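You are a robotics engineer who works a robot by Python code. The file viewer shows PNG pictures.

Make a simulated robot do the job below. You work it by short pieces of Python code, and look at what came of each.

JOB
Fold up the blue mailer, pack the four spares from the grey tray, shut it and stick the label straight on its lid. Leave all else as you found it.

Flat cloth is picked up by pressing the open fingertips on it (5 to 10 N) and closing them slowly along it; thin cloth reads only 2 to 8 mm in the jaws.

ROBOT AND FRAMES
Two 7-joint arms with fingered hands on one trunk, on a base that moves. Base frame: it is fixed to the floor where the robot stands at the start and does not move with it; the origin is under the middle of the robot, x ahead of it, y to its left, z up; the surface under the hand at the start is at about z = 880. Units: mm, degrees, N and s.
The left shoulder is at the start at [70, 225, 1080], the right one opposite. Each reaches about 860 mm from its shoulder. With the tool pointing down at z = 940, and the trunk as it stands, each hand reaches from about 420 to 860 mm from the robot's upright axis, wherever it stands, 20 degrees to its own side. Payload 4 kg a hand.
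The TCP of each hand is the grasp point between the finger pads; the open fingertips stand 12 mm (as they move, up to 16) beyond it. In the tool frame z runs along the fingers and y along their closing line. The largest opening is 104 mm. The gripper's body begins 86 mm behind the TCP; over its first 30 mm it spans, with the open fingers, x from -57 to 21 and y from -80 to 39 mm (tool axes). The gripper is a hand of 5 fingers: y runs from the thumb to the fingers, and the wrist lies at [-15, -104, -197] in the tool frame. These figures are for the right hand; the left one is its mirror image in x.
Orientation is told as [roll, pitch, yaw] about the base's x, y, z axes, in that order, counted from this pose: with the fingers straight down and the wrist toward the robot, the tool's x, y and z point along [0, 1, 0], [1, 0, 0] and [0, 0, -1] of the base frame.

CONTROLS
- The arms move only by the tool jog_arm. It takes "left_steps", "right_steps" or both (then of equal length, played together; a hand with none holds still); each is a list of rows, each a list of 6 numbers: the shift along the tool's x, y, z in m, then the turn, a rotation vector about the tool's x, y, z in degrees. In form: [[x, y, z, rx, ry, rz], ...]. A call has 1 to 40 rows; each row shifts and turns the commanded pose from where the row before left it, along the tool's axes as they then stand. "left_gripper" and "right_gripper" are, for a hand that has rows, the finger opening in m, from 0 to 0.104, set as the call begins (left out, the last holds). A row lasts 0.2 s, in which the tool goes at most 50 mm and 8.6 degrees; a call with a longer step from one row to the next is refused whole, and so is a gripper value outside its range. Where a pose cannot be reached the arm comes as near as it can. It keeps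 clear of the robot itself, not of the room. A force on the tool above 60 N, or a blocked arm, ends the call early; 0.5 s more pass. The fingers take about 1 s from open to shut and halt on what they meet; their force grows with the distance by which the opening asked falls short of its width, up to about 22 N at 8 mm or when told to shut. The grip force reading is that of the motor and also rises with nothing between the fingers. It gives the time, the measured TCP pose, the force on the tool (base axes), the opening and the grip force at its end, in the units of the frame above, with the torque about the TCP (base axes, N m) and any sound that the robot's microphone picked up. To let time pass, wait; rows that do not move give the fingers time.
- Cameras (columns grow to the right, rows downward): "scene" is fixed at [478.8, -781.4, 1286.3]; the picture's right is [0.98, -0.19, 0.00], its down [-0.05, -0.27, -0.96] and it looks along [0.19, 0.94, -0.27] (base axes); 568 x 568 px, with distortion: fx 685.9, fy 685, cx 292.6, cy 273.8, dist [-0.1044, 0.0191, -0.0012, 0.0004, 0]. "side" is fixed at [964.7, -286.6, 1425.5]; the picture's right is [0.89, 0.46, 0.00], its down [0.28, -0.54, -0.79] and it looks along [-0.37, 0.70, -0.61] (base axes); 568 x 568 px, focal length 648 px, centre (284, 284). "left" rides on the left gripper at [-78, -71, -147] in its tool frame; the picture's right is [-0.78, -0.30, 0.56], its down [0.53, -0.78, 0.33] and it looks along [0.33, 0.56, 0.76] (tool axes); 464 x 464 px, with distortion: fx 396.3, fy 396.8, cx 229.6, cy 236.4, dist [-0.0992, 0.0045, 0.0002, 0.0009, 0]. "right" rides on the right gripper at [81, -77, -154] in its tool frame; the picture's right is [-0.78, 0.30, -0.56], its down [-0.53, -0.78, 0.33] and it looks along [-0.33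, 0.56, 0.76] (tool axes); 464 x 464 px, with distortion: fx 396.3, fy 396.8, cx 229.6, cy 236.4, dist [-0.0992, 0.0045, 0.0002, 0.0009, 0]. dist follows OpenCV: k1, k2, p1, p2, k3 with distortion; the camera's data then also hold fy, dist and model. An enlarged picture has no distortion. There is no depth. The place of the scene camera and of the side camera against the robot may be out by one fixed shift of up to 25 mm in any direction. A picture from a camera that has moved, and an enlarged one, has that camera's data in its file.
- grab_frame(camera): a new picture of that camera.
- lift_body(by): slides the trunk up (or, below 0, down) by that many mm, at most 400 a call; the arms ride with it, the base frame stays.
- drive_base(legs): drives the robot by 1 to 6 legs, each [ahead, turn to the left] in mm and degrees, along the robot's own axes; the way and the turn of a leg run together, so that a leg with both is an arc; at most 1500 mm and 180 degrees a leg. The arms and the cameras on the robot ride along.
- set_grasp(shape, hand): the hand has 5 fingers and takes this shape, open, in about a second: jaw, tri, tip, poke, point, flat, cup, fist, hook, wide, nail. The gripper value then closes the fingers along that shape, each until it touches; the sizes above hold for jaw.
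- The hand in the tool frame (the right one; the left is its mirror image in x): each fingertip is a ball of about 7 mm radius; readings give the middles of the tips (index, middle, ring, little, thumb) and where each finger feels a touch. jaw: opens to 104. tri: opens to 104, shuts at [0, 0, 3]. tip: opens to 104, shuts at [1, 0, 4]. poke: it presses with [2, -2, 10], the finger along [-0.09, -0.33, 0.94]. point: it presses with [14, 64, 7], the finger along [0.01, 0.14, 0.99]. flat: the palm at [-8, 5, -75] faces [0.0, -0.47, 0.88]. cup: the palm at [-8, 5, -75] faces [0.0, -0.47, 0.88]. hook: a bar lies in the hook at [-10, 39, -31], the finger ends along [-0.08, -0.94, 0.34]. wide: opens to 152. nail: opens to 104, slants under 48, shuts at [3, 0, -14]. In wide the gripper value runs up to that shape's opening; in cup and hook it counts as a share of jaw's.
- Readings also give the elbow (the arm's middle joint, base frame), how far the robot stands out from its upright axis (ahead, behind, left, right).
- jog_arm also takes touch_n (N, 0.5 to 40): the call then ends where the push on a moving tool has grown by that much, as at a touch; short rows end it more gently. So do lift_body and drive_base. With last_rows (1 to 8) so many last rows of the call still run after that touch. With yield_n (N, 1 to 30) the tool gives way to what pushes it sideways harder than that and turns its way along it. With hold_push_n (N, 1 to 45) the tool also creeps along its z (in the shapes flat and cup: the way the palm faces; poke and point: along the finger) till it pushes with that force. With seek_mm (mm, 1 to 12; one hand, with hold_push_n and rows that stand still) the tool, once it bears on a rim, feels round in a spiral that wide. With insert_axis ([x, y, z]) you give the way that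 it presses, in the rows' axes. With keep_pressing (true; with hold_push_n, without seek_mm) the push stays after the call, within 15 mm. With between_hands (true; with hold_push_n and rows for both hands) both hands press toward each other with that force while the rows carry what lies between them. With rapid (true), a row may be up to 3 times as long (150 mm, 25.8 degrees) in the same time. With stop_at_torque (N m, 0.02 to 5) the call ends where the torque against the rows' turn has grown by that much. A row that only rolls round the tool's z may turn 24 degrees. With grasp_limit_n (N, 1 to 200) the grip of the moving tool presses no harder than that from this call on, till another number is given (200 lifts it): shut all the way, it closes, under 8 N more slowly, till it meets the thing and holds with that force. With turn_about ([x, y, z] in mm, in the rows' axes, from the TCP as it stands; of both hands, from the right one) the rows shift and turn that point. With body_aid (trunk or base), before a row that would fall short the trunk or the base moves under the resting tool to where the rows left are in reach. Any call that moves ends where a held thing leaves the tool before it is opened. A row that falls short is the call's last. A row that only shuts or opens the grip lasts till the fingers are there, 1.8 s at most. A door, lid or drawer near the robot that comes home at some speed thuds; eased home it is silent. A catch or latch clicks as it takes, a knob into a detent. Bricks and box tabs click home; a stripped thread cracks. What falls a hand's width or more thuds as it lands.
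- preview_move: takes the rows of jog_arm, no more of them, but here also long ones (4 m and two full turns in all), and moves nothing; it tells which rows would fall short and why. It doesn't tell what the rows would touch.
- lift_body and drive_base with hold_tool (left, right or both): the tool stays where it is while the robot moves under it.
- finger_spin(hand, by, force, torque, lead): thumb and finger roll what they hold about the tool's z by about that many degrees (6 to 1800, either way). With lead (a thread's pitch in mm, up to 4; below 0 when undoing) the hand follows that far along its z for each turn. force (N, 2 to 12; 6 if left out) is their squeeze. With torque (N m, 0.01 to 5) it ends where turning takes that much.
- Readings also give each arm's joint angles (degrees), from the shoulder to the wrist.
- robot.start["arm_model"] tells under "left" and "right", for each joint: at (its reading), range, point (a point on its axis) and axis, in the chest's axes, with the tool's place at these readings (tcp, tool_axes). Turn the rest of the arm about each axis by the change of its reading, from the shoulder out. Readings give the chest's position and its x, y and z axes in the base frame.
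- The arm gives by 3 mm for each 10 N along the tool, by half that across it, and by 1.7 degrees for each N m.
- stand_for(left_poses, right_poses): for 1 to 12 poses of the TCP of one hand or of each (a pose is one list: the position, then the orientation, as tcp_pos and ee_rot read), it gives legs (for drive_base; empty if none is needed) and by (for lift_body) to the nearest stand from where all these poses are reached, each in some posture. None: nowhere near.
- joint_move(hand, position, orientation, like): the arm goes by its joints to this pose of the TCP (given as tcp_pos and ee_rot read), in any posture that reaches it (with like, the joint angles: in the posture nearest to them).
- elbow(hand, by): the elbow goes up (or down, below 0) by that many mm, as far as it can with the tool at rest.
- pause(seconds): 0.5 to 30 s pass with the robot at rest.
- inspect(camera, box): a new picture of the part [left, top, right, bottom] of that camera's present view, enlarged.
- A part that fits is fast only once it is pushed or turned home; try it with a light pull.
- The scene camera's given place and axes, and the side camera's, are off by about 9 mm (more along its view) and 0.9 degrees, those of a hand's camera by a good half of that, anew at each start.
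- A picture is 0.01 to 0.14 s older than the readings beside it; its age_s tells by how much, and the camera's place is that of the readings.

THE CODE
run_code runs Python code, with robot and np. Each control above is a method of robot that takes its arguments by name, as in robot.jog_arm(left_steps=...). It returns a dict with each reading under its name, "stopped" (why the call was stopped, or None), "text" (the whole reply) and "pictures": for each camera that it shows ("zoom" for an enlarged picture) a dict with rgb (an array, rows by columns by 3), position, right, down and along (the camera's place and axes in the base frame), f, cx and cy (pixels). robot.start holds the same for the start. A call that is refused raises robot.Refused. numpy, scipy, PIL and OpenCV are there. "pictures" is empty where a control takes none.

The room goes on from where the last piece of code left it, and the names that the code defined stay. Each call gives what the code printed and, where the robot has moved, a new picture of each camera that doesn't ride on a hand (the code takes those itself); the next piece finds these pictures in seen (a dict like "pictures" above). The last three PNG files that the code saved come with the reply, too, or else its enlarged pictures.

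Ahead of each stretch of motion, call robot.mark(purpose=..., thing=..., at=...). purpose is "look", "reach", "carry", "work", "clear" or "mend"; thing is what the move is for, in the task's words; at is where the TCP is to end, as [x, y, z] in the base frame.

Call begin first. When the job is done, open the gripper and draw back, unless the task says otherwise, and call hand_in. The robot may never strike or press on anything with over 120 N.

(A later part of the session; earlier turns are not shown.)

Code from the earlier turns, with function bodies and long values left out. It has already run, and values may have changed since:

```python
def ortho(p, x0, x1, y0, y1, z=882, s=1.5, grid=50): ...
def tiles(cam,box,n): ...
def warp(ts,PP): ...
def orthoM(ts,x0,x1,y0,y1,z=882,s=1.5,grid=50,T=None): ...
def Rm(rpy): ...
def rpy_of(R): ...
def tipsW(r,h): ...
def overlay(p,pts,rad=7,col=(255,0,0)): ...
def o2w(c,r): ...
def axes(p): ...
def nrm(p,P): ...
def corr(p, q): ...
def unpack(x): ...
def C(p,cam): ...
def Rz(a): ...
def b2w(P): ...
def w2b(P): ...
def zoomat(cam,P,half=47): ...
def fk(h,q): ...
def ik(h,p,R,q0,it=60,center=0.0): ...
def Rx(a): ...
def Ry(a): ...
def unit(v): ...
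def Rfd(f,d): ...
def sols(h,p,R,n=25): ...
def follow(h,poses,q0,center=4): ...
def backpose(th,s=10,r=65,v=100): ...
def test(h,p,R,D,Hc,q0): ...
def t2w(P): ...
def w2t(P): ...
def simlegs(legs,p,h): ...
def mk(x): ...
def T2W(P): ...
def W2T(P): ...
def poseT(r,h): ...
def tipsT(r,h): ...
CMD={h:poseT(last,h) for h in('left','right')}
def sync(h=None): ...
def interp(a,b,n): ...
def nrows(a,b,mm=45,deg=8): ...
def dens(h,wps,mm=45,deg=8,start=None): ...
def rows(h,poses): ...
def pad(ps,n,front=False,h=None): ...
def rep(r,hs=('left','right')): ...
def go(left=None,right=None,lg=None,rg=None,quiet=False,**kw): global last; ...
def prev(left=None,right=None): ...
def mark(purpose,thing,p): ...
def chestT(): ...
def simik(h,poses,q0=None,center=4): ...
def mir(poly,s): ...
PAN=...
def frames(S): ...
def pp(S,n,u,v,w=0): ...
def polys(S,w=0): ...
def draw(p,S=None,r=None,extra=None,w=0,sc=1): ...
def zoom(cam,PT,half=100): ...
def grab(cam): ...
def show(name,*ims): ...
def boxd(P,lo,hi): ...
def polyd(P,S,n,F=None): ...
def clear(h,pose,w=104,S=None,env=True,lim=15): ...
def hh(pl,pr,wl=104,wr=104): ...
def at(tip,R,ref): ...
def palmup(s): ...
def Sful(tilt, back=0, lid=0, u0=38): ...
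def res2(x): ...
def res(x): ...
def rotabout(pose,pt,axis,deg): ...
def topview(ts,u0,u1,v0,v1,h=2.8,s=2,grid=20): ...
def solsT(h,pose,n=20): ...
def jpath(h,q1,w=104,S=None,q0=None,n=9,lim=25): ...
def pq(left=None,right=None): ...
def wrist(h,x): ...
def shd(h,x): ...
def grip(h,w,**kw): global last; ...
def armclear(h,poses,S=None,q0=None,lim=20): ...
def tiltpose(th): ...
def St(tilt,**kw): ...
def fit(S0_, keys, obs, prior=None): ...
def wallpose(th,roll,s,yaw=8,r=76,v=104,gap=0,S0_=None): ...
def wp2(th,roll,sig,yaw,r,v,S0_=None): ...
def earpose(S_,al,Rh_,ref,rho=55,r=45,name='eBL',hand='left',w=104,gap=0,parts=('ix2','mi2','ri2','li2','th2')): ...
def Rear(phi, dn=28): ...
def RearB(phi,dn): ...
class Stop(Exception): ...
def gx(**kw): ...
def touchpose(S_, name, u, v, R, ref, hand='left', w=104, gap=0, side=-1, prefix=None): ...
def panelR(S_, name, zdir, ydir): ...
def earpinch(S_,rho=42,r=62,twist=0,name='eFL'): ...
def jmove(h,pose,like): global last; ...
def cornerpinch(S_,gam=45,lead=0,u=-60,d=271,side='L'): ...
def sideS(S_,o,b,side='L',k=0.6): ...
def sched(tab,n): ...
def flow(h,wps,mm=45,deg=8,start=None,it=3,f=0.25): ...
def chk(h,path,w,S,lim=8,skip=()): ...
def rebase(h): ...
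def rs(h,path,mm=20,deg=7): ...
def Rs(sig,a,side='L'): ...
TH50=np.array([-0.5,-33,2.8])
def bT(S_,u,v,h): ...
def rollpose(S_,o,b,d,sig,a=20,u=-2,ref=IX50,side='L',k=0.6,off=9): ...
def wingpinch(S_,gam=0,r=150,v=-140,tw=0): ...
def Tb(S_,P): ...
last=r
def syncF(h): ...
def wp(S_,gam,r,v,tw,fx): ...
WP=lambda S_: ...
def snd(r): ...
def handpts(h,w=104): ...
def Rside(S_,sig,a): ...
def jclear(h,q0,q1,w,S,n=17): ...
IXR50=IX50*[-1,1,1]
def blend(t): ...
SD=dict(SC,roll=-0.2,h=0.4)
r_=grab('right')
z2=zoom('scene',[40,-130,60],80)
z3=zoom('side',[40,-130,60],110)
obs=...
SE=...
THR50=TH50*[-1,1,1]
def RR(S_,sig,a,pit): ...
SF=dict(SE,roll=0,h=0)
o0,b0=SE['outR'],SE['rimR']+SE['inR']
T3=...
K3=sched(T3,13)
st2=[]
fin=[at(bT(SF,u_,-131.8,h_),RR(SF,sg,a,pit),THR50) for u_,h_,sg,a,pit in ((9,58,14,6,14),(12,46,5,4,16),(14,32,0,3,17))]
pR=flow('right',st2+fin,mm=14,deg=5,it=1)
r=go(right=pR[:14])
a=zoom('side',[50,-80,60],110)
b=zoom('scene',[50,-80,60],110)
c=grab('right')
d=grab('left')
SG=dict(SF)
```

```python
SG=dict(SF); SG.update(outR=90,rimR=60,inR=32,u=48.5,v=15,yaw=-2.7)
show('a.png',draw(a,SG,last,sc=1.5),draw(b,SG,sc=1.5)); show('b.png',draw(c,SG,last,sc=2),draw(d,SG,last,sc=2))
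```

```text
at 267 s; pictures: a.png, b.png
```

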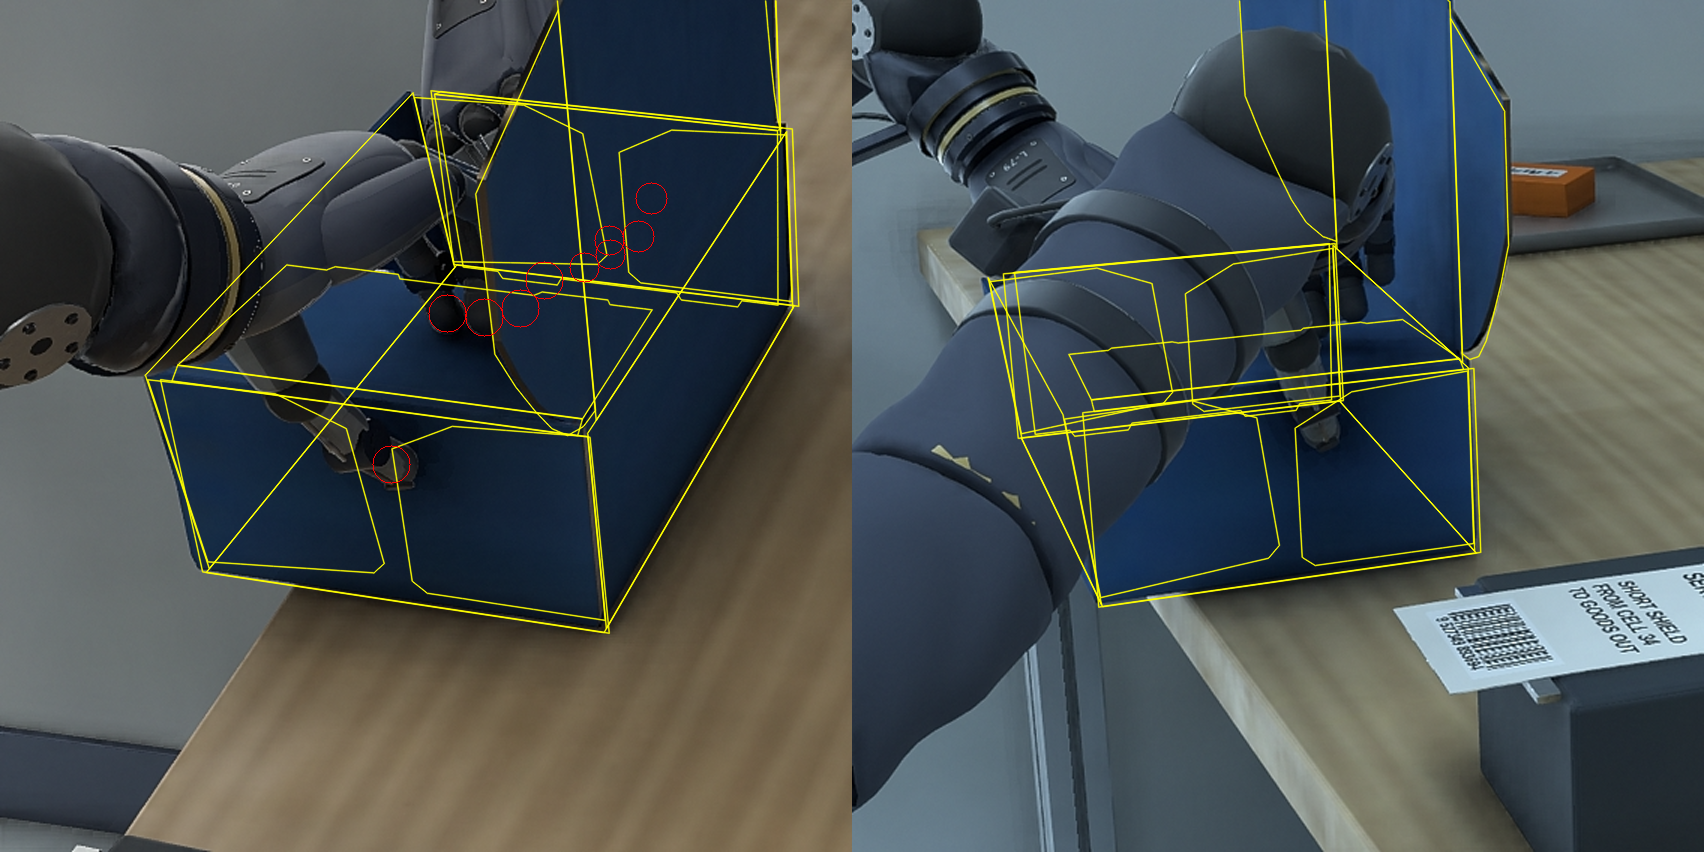

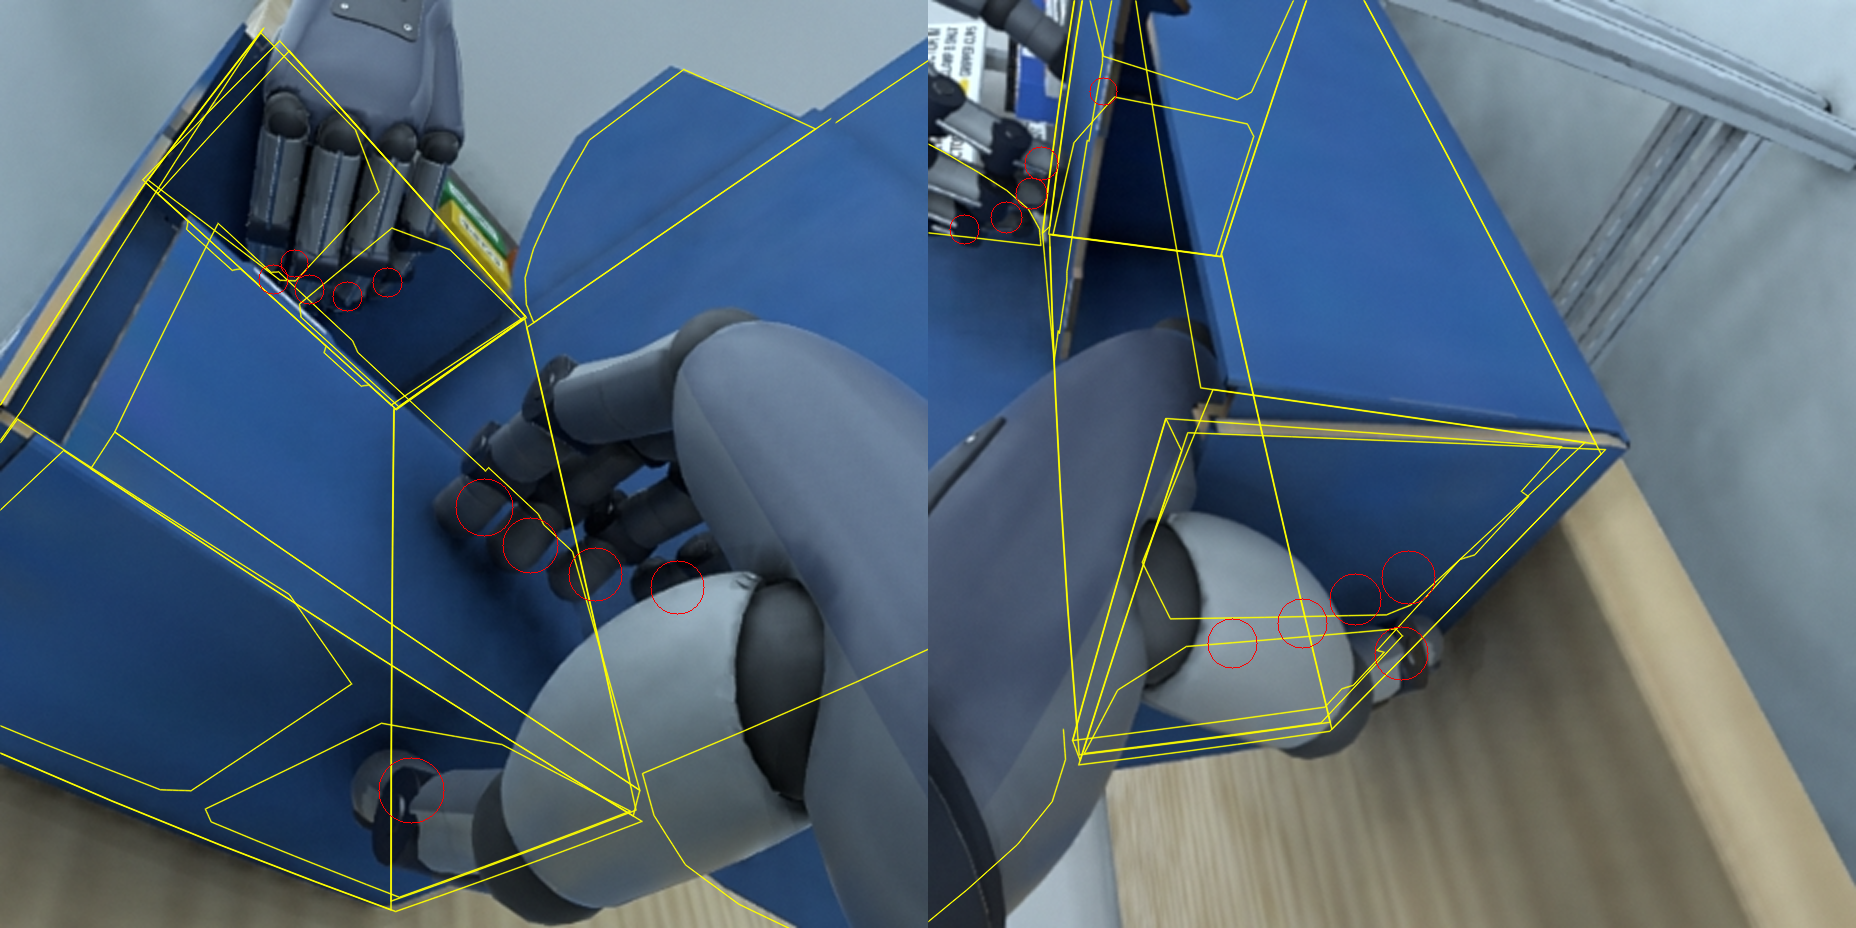

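```python
r=go(right=pR[14:]); rep(r,['left']); print(snd(r), r['right_torque'] if 'right_torque' in r else [k for k in r if 'orq' in k])
a=zoom('side',[50,-80,60],110); b=zoom('scene',[50,-80,60],110); c=grab('right'); d=grab('left')
SG.update(rimR=75,inR=70)
show('a.png',draw(a,SG,last,sc=1.5),draw(b,SG,sc=1.5)); show('b.png',draw(c,None,last,sc=1.5),draw(d,None,last,sc=1.5))
```

```text
right p [ 59.9 -84.6  33.2] rpy [-16.9  -0.8  83.8] cmd-err [ 1.2 -1.4 -2.1] 0.3 F [-0.7  1.2  2.2] w 49.8 g 0.1 q [ 73.  38. -62.  98. -96.  68. 145.]
  | left_touch: [[-5.0, 4.4, 4.1], [10.5, 5.5, 1.7], [28.1, 5.1, -0.5], [43.5, 5.6, -12.1], [3.4, -4.7, 2.1]]
  | right_touch: [[7.2, 26.4, 7.7], -, -, -, -]
  | right joints allow a turn about the tool's z of: [20.0, -330.0]
left p [ 42.5 136.2  17.4] rpy [ 31.1  -0.1 -89.6] cmd-err [-0.5 -0.9  8.9] 0.4 F [ 1.6 -1.7 19. ] w 7.7 g 22.5 q [ 60.  50. -54. 111.  78. -61. -48.]
  | left_touch: [[-5.0, 4.4, 4.1], [10.5, 5.5, 1.7], [28.1, 5.1, -0.5], [43.5, 5.6, -12.1], [3.4, -4.7, 2.1]]
  | right_touch: [[7.2, 26.4, 7.7], -, -, -, -]
  | right joints allow a turn about the tool's z of: [20.0, -330.0]
[] [0.07, 0.01, -0.02]
at 269 s; pictures: scene, side, a.png, b.png
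```

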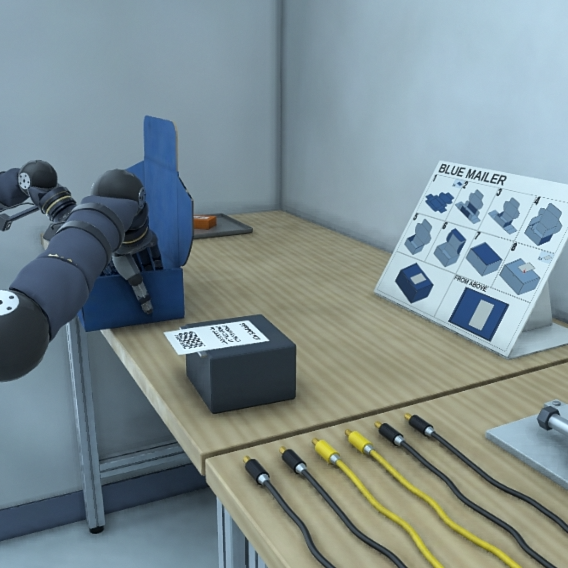

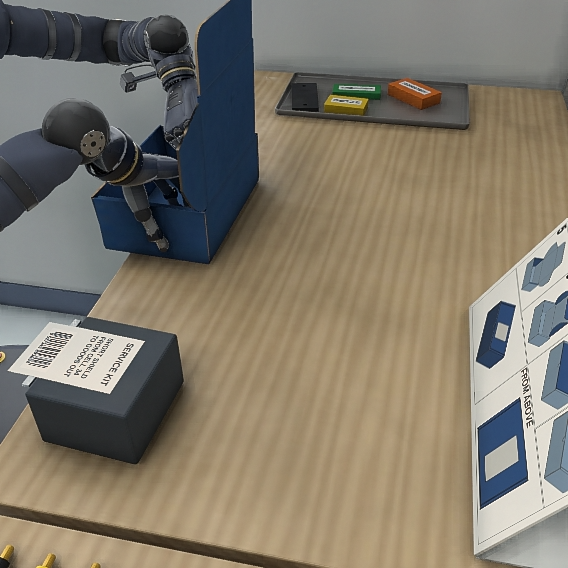

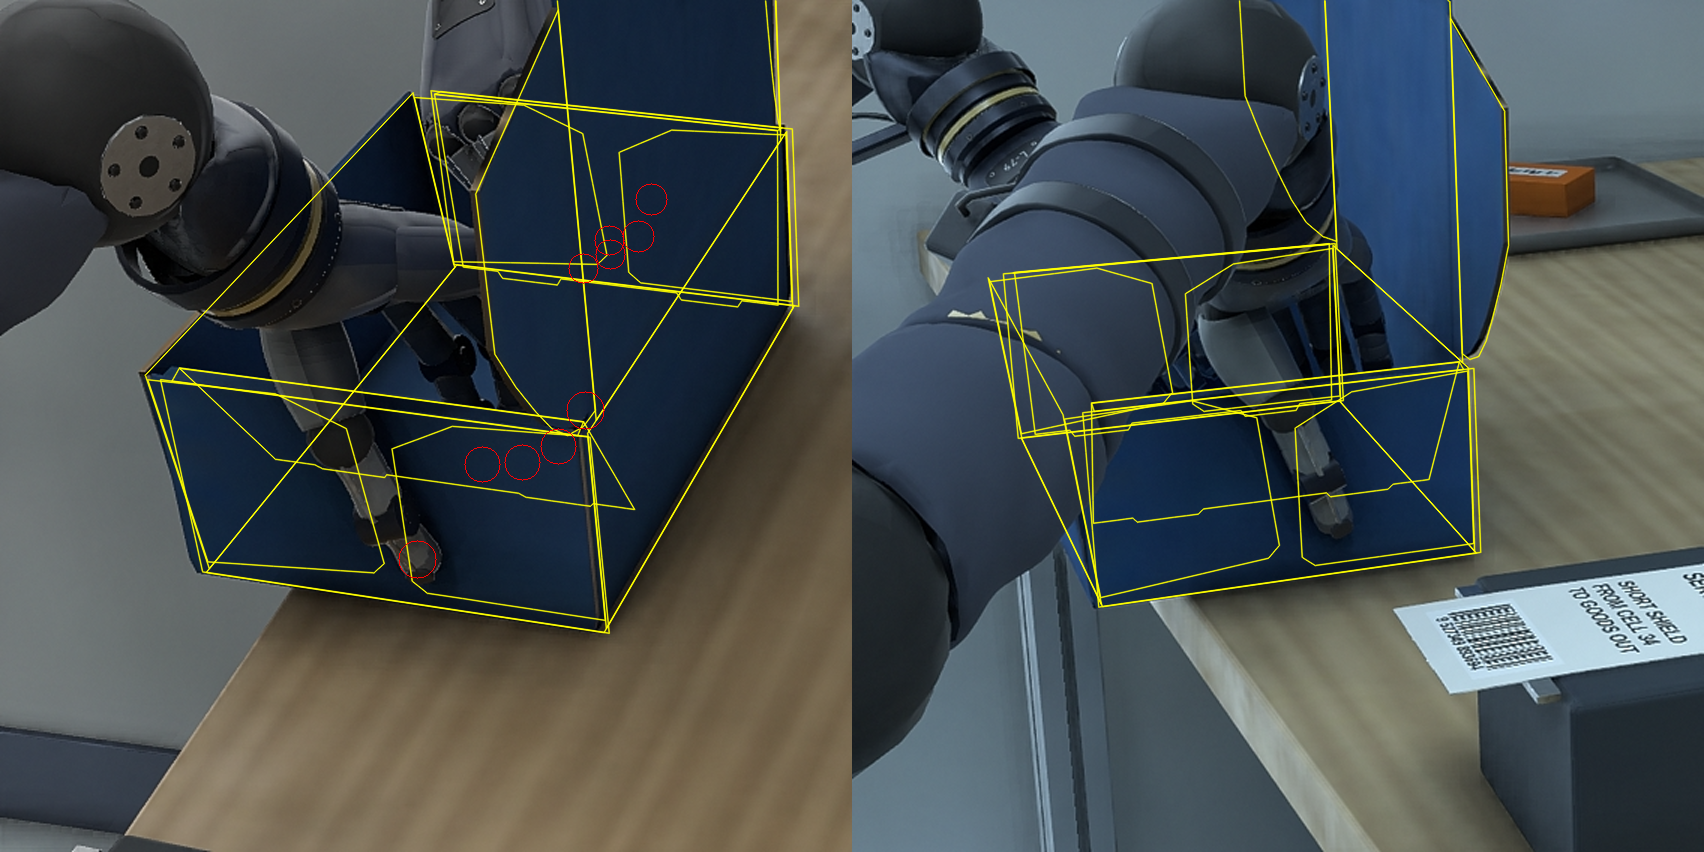

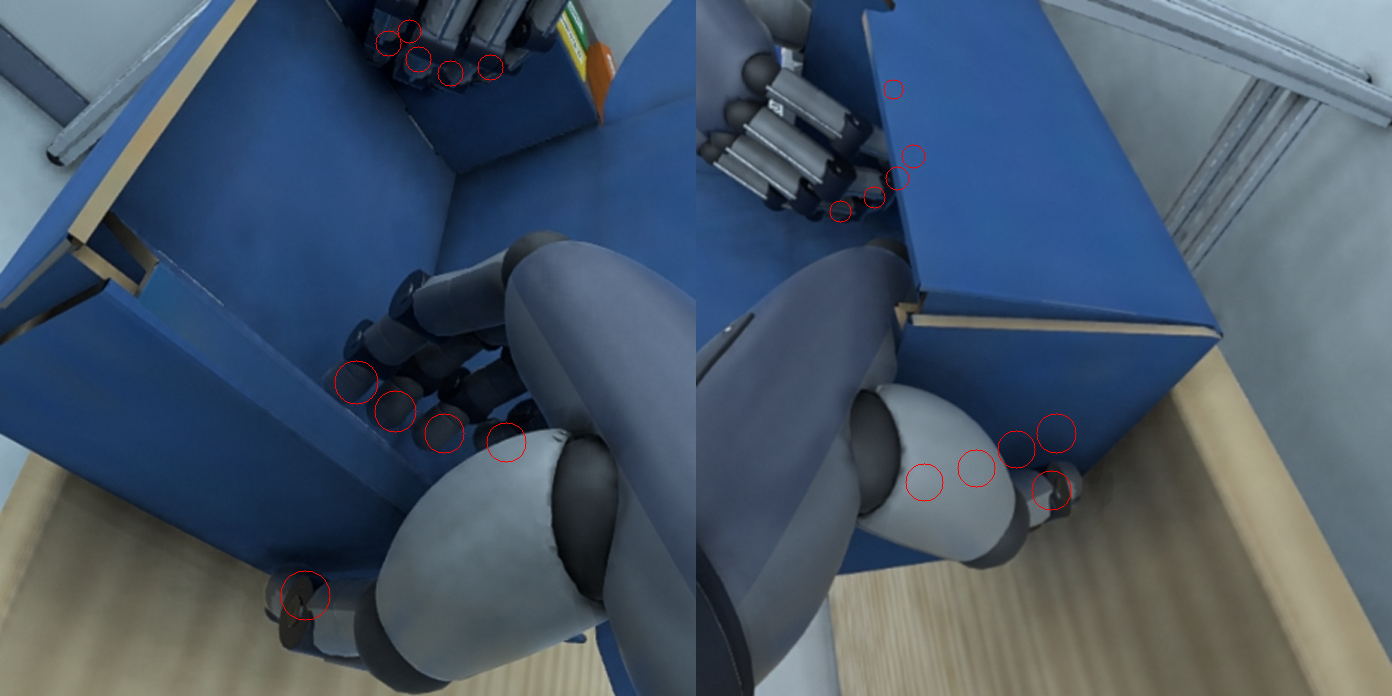

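```python
print(Tb(SG,poseT(last,'right')[0]), [Tb(SG,p).round(1) for p in tipsT(last,'right')])
Rr=RR(SG,0,0,19); print(rpy_of(Rr))
tg=(bT(SG,15,-119.2,24),Rr)
P=rs('right',[tg],12,7); print(len(P))
P=P+[tg]*5
mark('work','right inner wall: press it out against the ears',tg[0])
r=go(right=P,rg=0); rep(r,['left']); print(snd(r), r['right_torque'])
a=zoom('side',[50,-80,60],110); b=zoom('scene',[50,-80,60],110); c=grab('right'); d=grab('left')
SG.update(rimR=75,inR=105)
show('a.png',draw(a,SG,last,sc=1.5),draw(b,SG,sc=1.5)); show('b.png',draw(c,None,last,sc=1.5),draw(d,None,last,sc=1.5))
```

```text
[ 16.1 -98.9  33.2] [array([ 12.3, -66.2,  27.9]), array([ 29. , -67.5,  32.1]), array([ 44.4, -68.3,  41.7]), array([ 56.1, -67.2,  58.4]), array([  14.2, -132. ,   29.8])]
[-19.    0.   87.3]
3
right p [  57.3 -104.8   24.7] rpy [-18.8  -0.1  87.3] cmd-err [-0.6 -0.1  0.7] 0.2 F [-0.5  3.   1.3] w 28.0 g 17.0 q [ 71.  41. -61.  99. -94.  67. 138.]
  | left_touch: [[-5.6, 4.5, 4.1], [11.3, 6.0, 3.0], [27.9, 6.1, -0.4], [42.4, 6.1, -11.7], [3.0, -5.5, 2.4]]
  | right_touch: [[6.2, 17.8, 5.2], [-9.6, 16.8, 5.0], -, -, [1.0, -7.6, 1.2]]
  | right joints allow a turn about the tool's z of: [20.0, -330.0]
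left p [ 42.5 136.   17.3] rpy [ 31.   -0.5 -89.8] cmd-err [-0.5 -1.1  8.8] 0.2 F [ 0.9 -1.9 18.6] w 7.7 g 21.6 q [ 60.  50. -54. 111.  79. -61. -48.]
  | left_touch: [[-5.6, 4.5, 4.1], [11.3, 6.0, 3.0], [27.9, 6.1, -0.4], [42.4, 6.1, -11.7], [3.0, -5.5, 2.4]]
  | right_touch: [[6.2, 17.8, 5.2], [-9.6, 16.8, 5.0], -, -, [1.0, -7.6, 1.2]]
  | right joints allow a turn about the tool's z of: [20.0, -330.0]
[] [0.09, -0.02, 0.05]
at 272 s; pictures: scene, side, a.png, b.png
```

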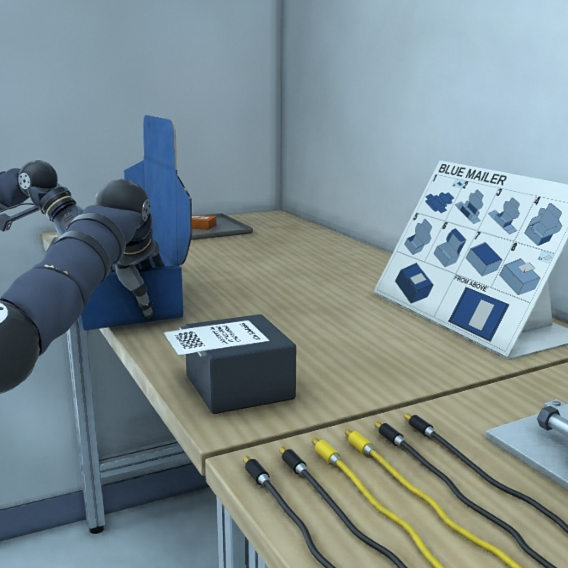

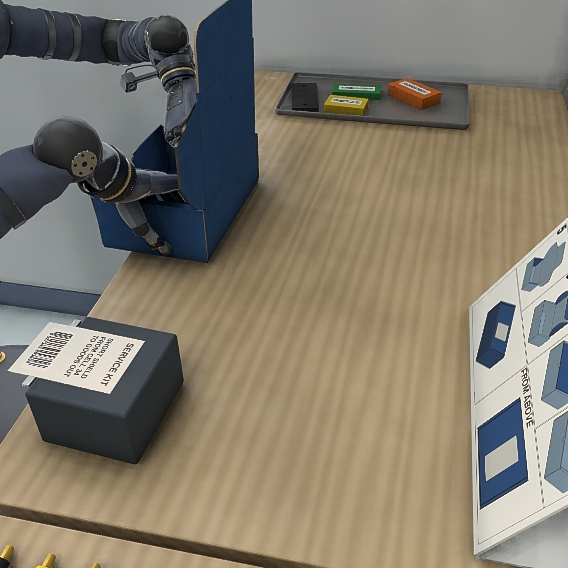

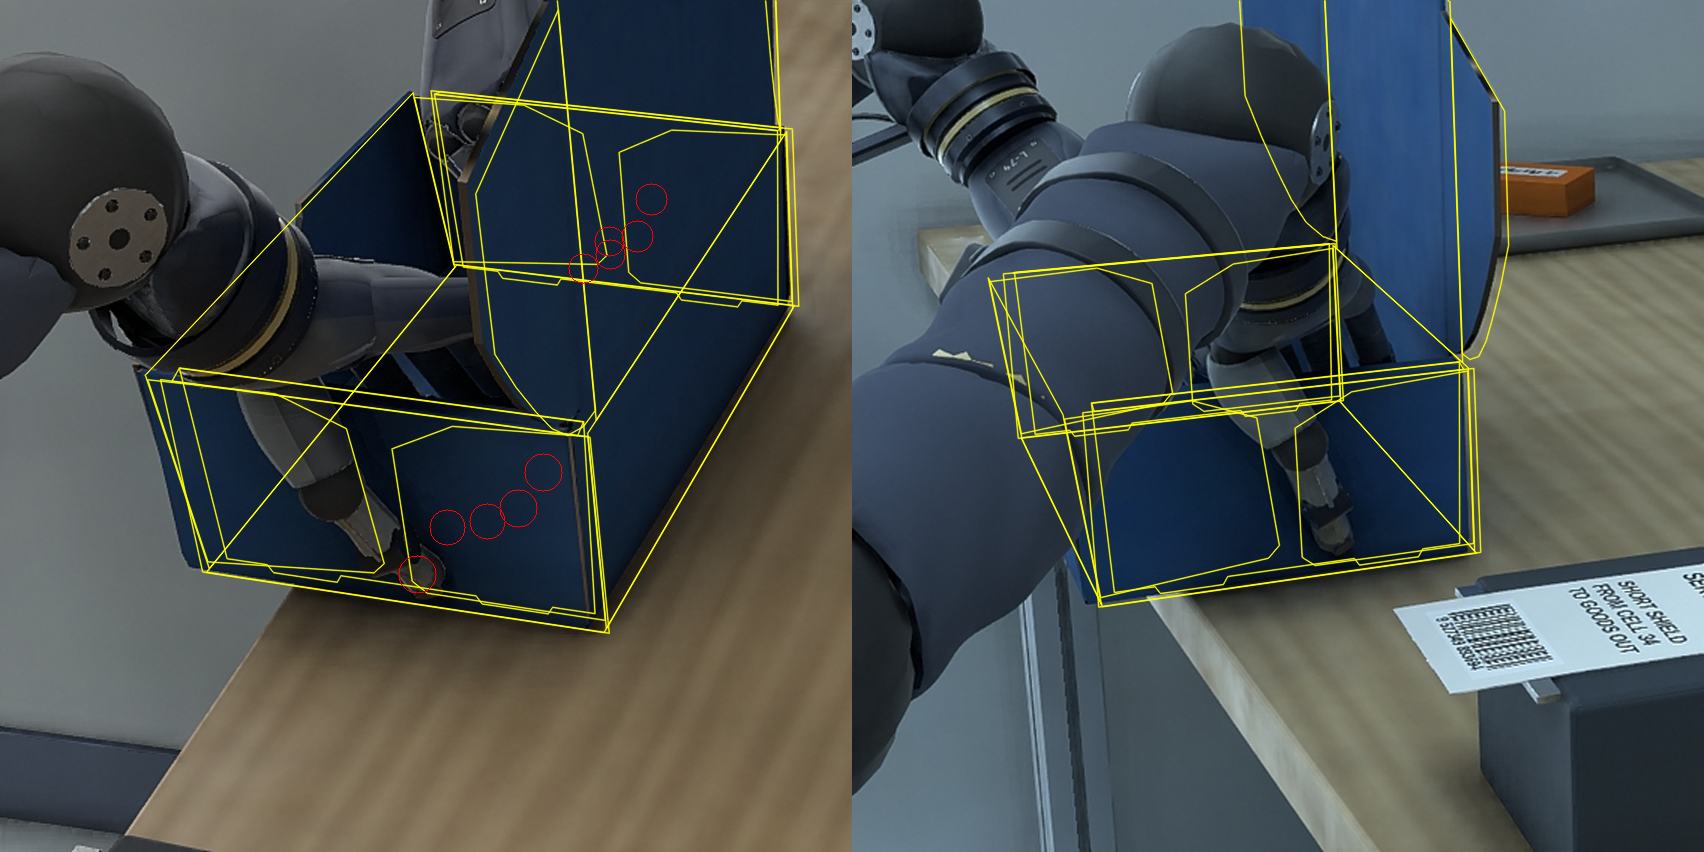

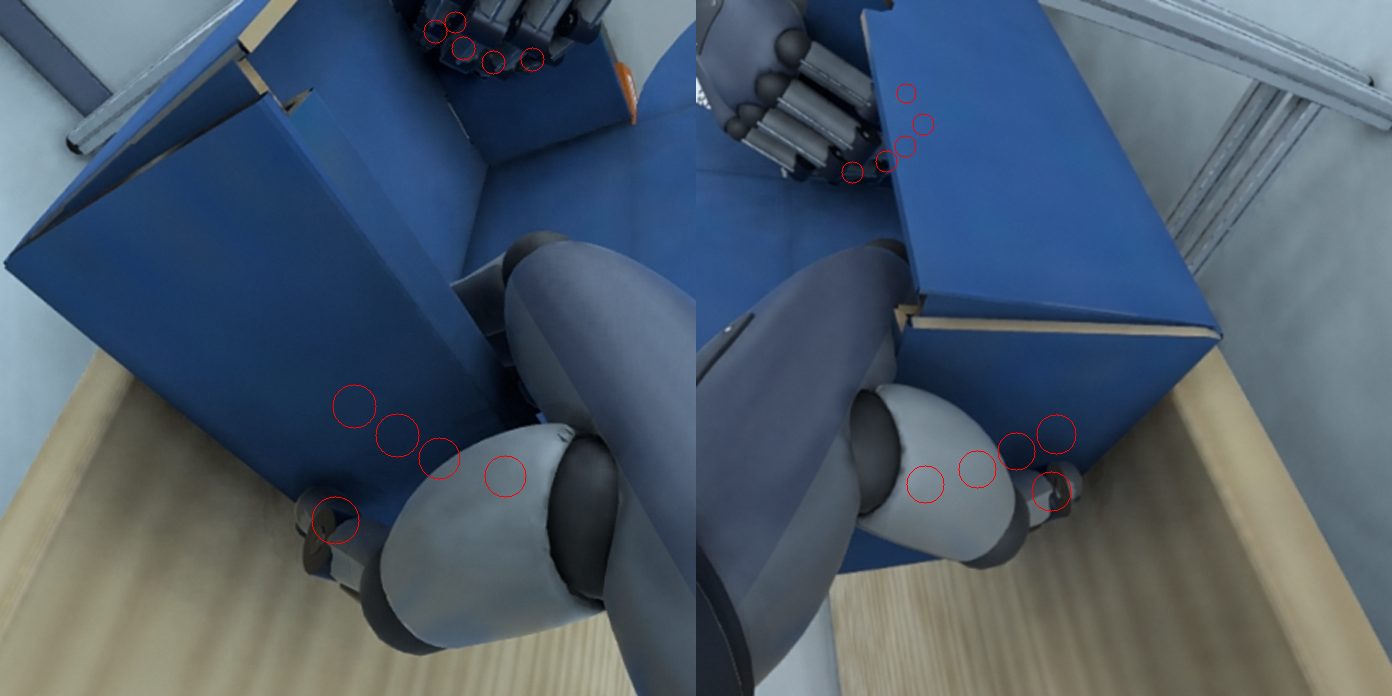

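```python
g=robot.grab_frame(camera='right'); print(g['text'][:1500])
a=zoom('side',[50,-105,50],55); b=zoom('scene',[50,-105,50],60)
def gam(p,g_=0.55): 
    q=dict(p); q['rgb']=(255*(np.asarray(p['rgb'])/255.)**g_).astype(np.uint8); return q
show('a.png',draw(gam(a),None,last,sc=1.5),draw(gam(b),None,sc=1.5))
c=zoom('right',bT(SG,-70,-118,70),90); d=zoom('left',bT(SG,0,-100,50),90)
show('b.png',draw(gam(c),SG,None,sc=1.5),draw(gam(d),SG,last,sc=1.5))
```

```text
taken
at 272 s; pictures: a.png, b.png
```

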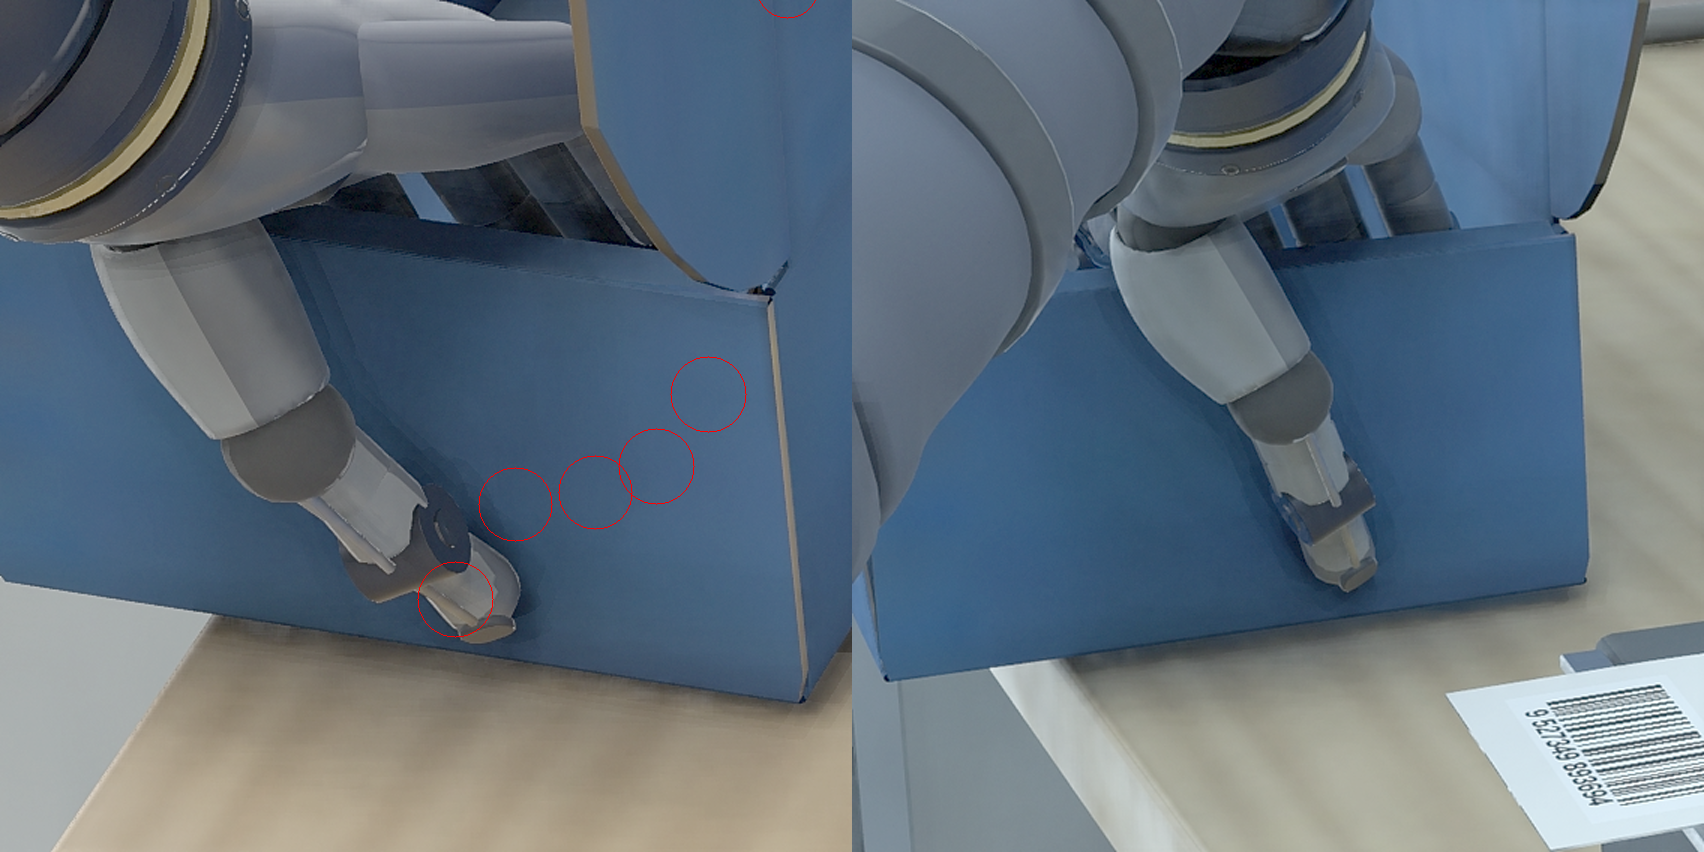

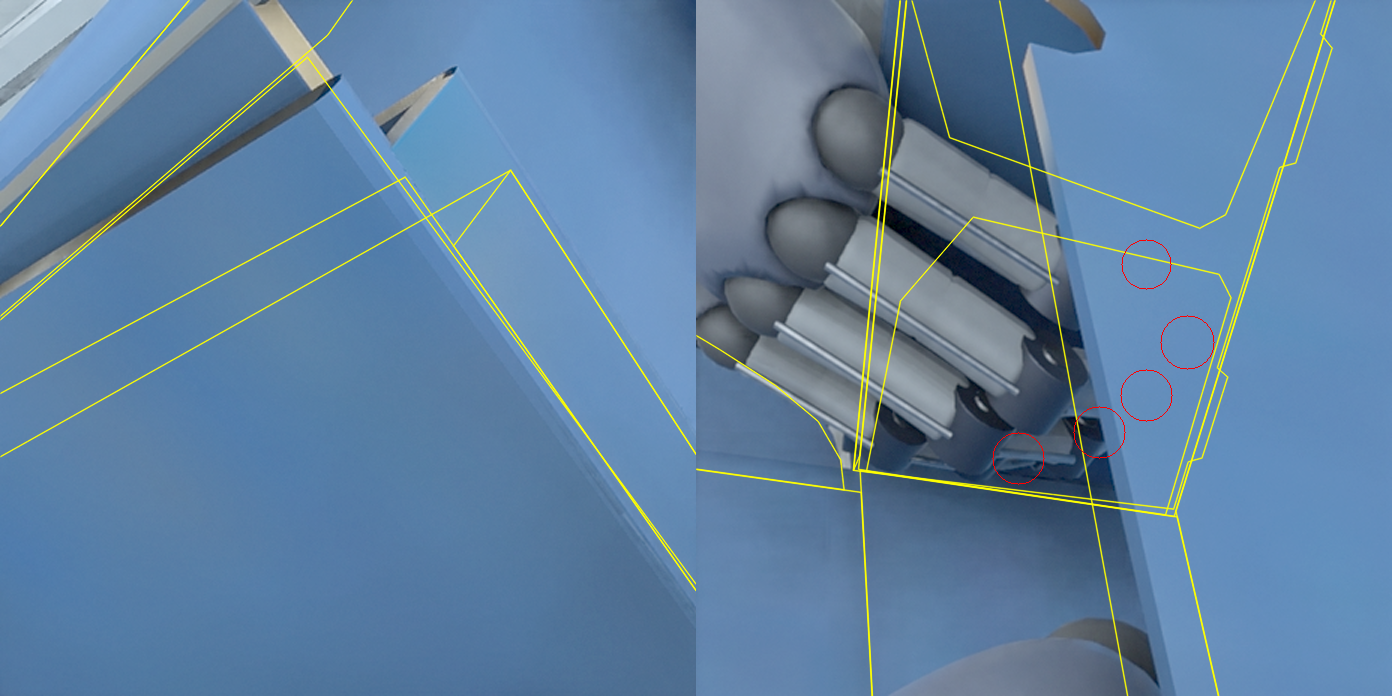

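```python
r=robot.pause(seconds=0.5); last=r; rep(r); print(snd(r), r['right_torque'])
print([Tb(SG,p).round(1) for p in tipsT(last,'right')])
a=zoom('side',[50,-105,50],70); b=zoom('scene',[50,-105,50],70)
show('a.png',draw(gam(a),SG,last,sc=1.5),draw(gam(b),SG,sc=1.5))
c=grab('right'); d=grab('left')
show('b.png',draw(gam(c),None,last,sc=1.8),draw(gam(d),None,last,sc=1.8))
```

```text
left p [ 42.5 136.4  17.3] rpy [ 31.   -0.4 -89.6] cmd-err [-0.5 -0.7  8.8] 0.3 F [ 0.9  0.9 18. ] w 7.7 g 22.1 q [ 60.  50. -54. 111.  79. -61. -48.]
right p [  58.  -107.8   23.2] rpy [-18.7   0.1  87.1] cmd-err [ 0.1 -3.1 -0.8] 0.4 F [-0.4 -3.8  0.3] w 13.0 g 22.4 q [ 71.  41. -61.  98. -94.  67. 138.]
  | left_touch: [[-4.9, 3.4, 3.7], [11.4, 5.1, 2.5], [28.4, 5.0, -0.3], [42.7, 6.0, -11.3], [2.6, -4.7, 2.0]]
  | right_touch: [[6.1, 8.2, 2.9], [-11.7, 7.8, 3.2], [-27.5, 7.5, -1.7], [-42.7, 9.6, -12.0], [0.3, -1.7, -0.3]]
[] [-0.01, 0.03, 0.02]
[array([  10.8, -109.9,   18.5]), array([  26.7, -109.6,   23.6]), array([  41.1, -107.6,   30.9]), array([  52. , -109.2,   48.1]), array([  15.5, -128.9,   23.2])]
at 272 s; pictures: scene, side, a.png, b.png
```

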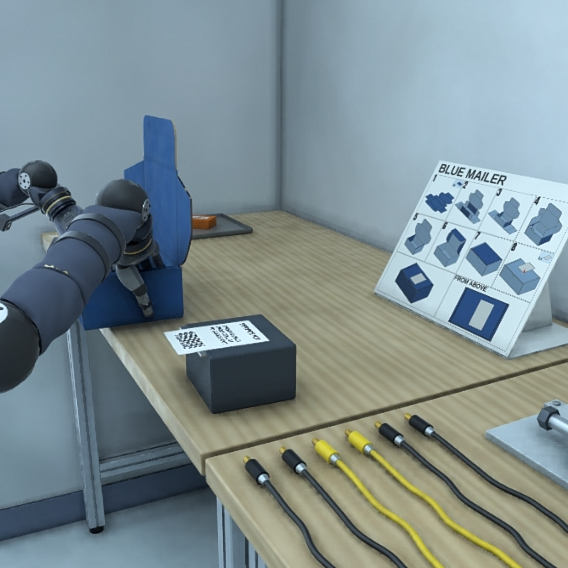

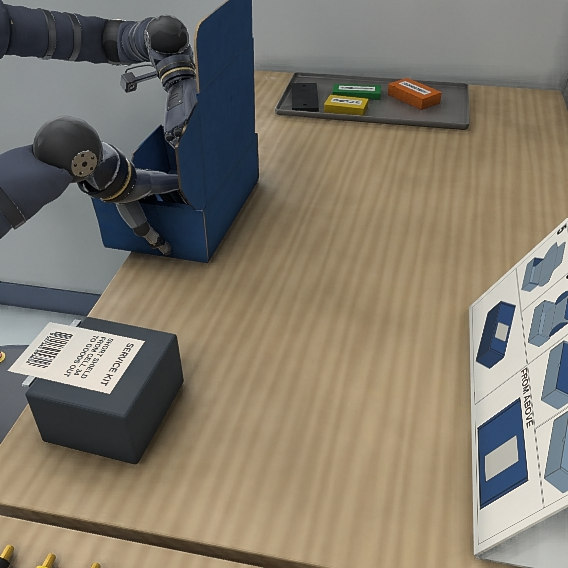

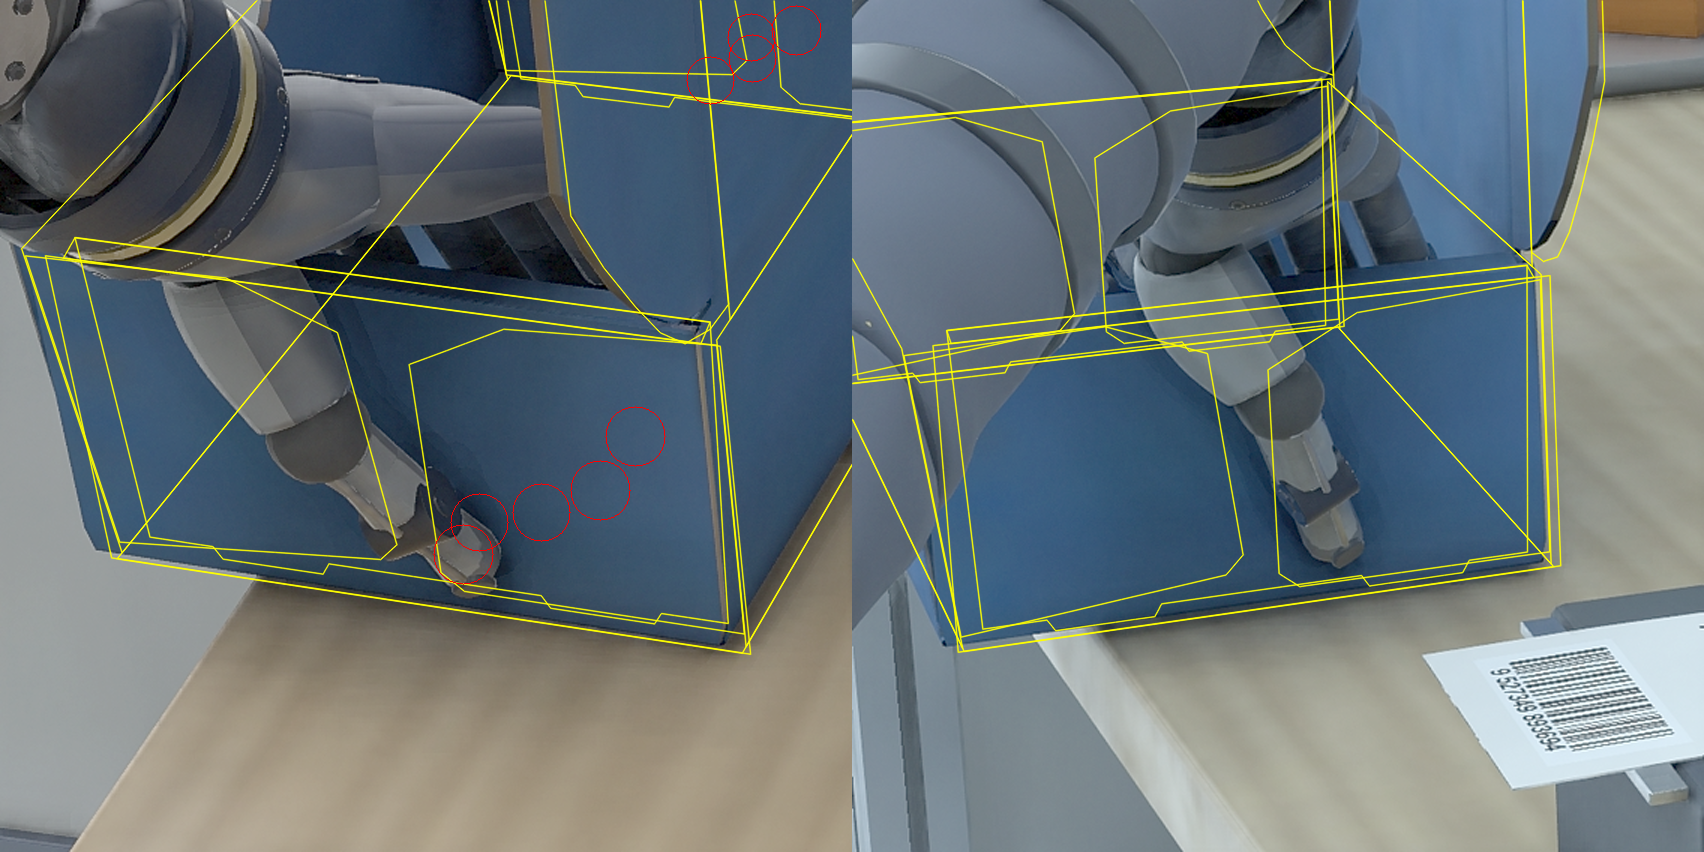

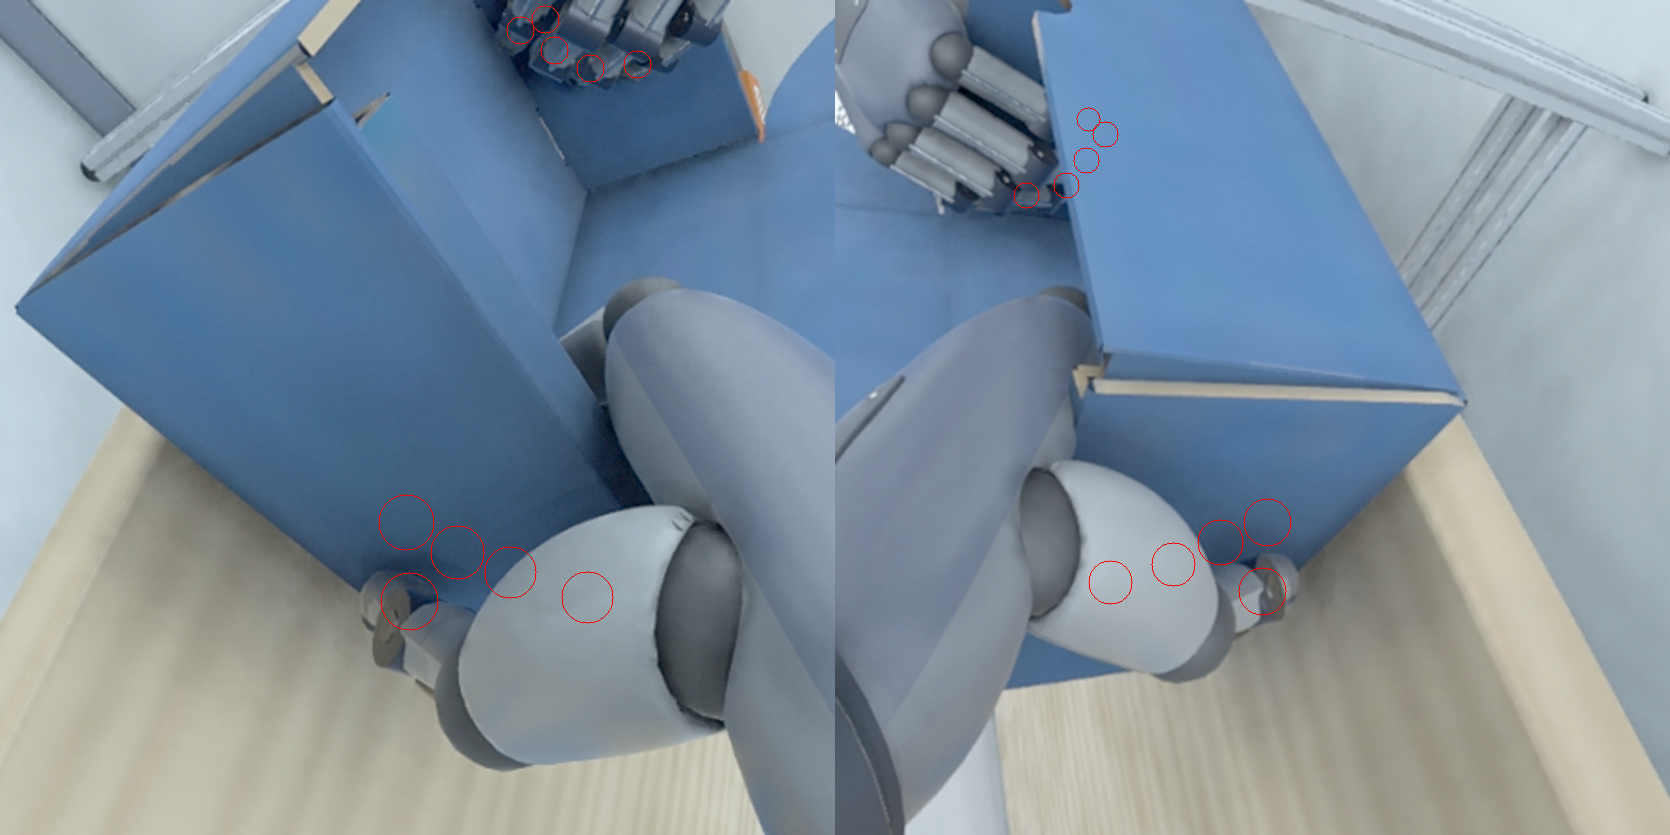

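```python
p0=CMD['right'][0].copy()
Rr2=RR(SG,0,0,31)
t1=(p0+[0,0,-3],Rr2); t2=(p0+[0,0,-10],Rr2); t3=(p0+[0,0,-16],Rr2)
P=rs('right',[t1],12,6.2)+[t2,t3,t3,t3]
print(pq(right=P))
mark('work','right side wall: press its top down till the tabs click',t3[0])
r=go(right=P); rep(r,['left']); print(snd(r), r['right_torque'])
a=zoom('side',[50,-105,50],70); b=zoom('scene',[50,-105,50],70)
show('a.png',draw(gam(a),None,last,sc=1.2),draw(gam(b),None,sc=1.2))
c=grab('right'); d=grab('left')
show('b.png',draw(gam(c),None,last,sc=1.5),draw(gam(d),None,last,sc=1.5))
```

```text
every row is in reach
right p [  59.2 -107.3   20.2] rpy [-29.6  -0.2  86.4] cmd-err [ 1.3 -2.6 12.2] 1.7 F [ 3.9 -3.6 24.3] w 11.7 g 21.8 q [  68.   44.  -62.  107. -105.   60.  141.]
  | left_touch: [[-4.5, 4.7, 3.6], [11.1, 5.1, 1.8], [28.0, 4.6, 0.4], [43.3, 5.4, -11.9], [3.1, -4.0, 2.1]]
  | right_touch: [[6.0, 6.8, 2.9], [-11.3, 7.3, 2.6], [-27.9, 7.1, -1.6], [-42.7, 7.6, -12.1], [0.6, -2.9, 1.3]]
  | right joints allow a turn about the tool's z of: [50.0, -280.0]
  | heard: click, click
left p [ 42.3 136.4  17.3] rpy [ 31.1  -0.1 -89.4] cmd-err [-0.7 -0.7  8.8] 0.6 F [ 3.5 -1.1 18.4] w 7.7 g 21.6 q [ 60.  50. -54. 111.  78. -61. -48.]
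  | left_touch: [[-4.5, 4.7, 3.6], [11.1, 5.1, 1.8], [28.0, 4.6, 0.4], [43.3, 5.4, -11.9], [3.1, -4.0, 2.1]]
  | right_touch: [[6.0, 6.8, 2.9], [-11.3, 7.3, 2.6], [-27.9, 7.1, -1.6], [-42.7, 7.6, -12.1], [0.6, -2.9, 1.3]]
  | right joints allow a turn about the tool's z of: [50.0, -280.0]
  | heard: click, click
['heard: click, click'] [-0.44, 1.19, -0.18]
at 274 s; pictures: scene, side, a.png, b.png
```

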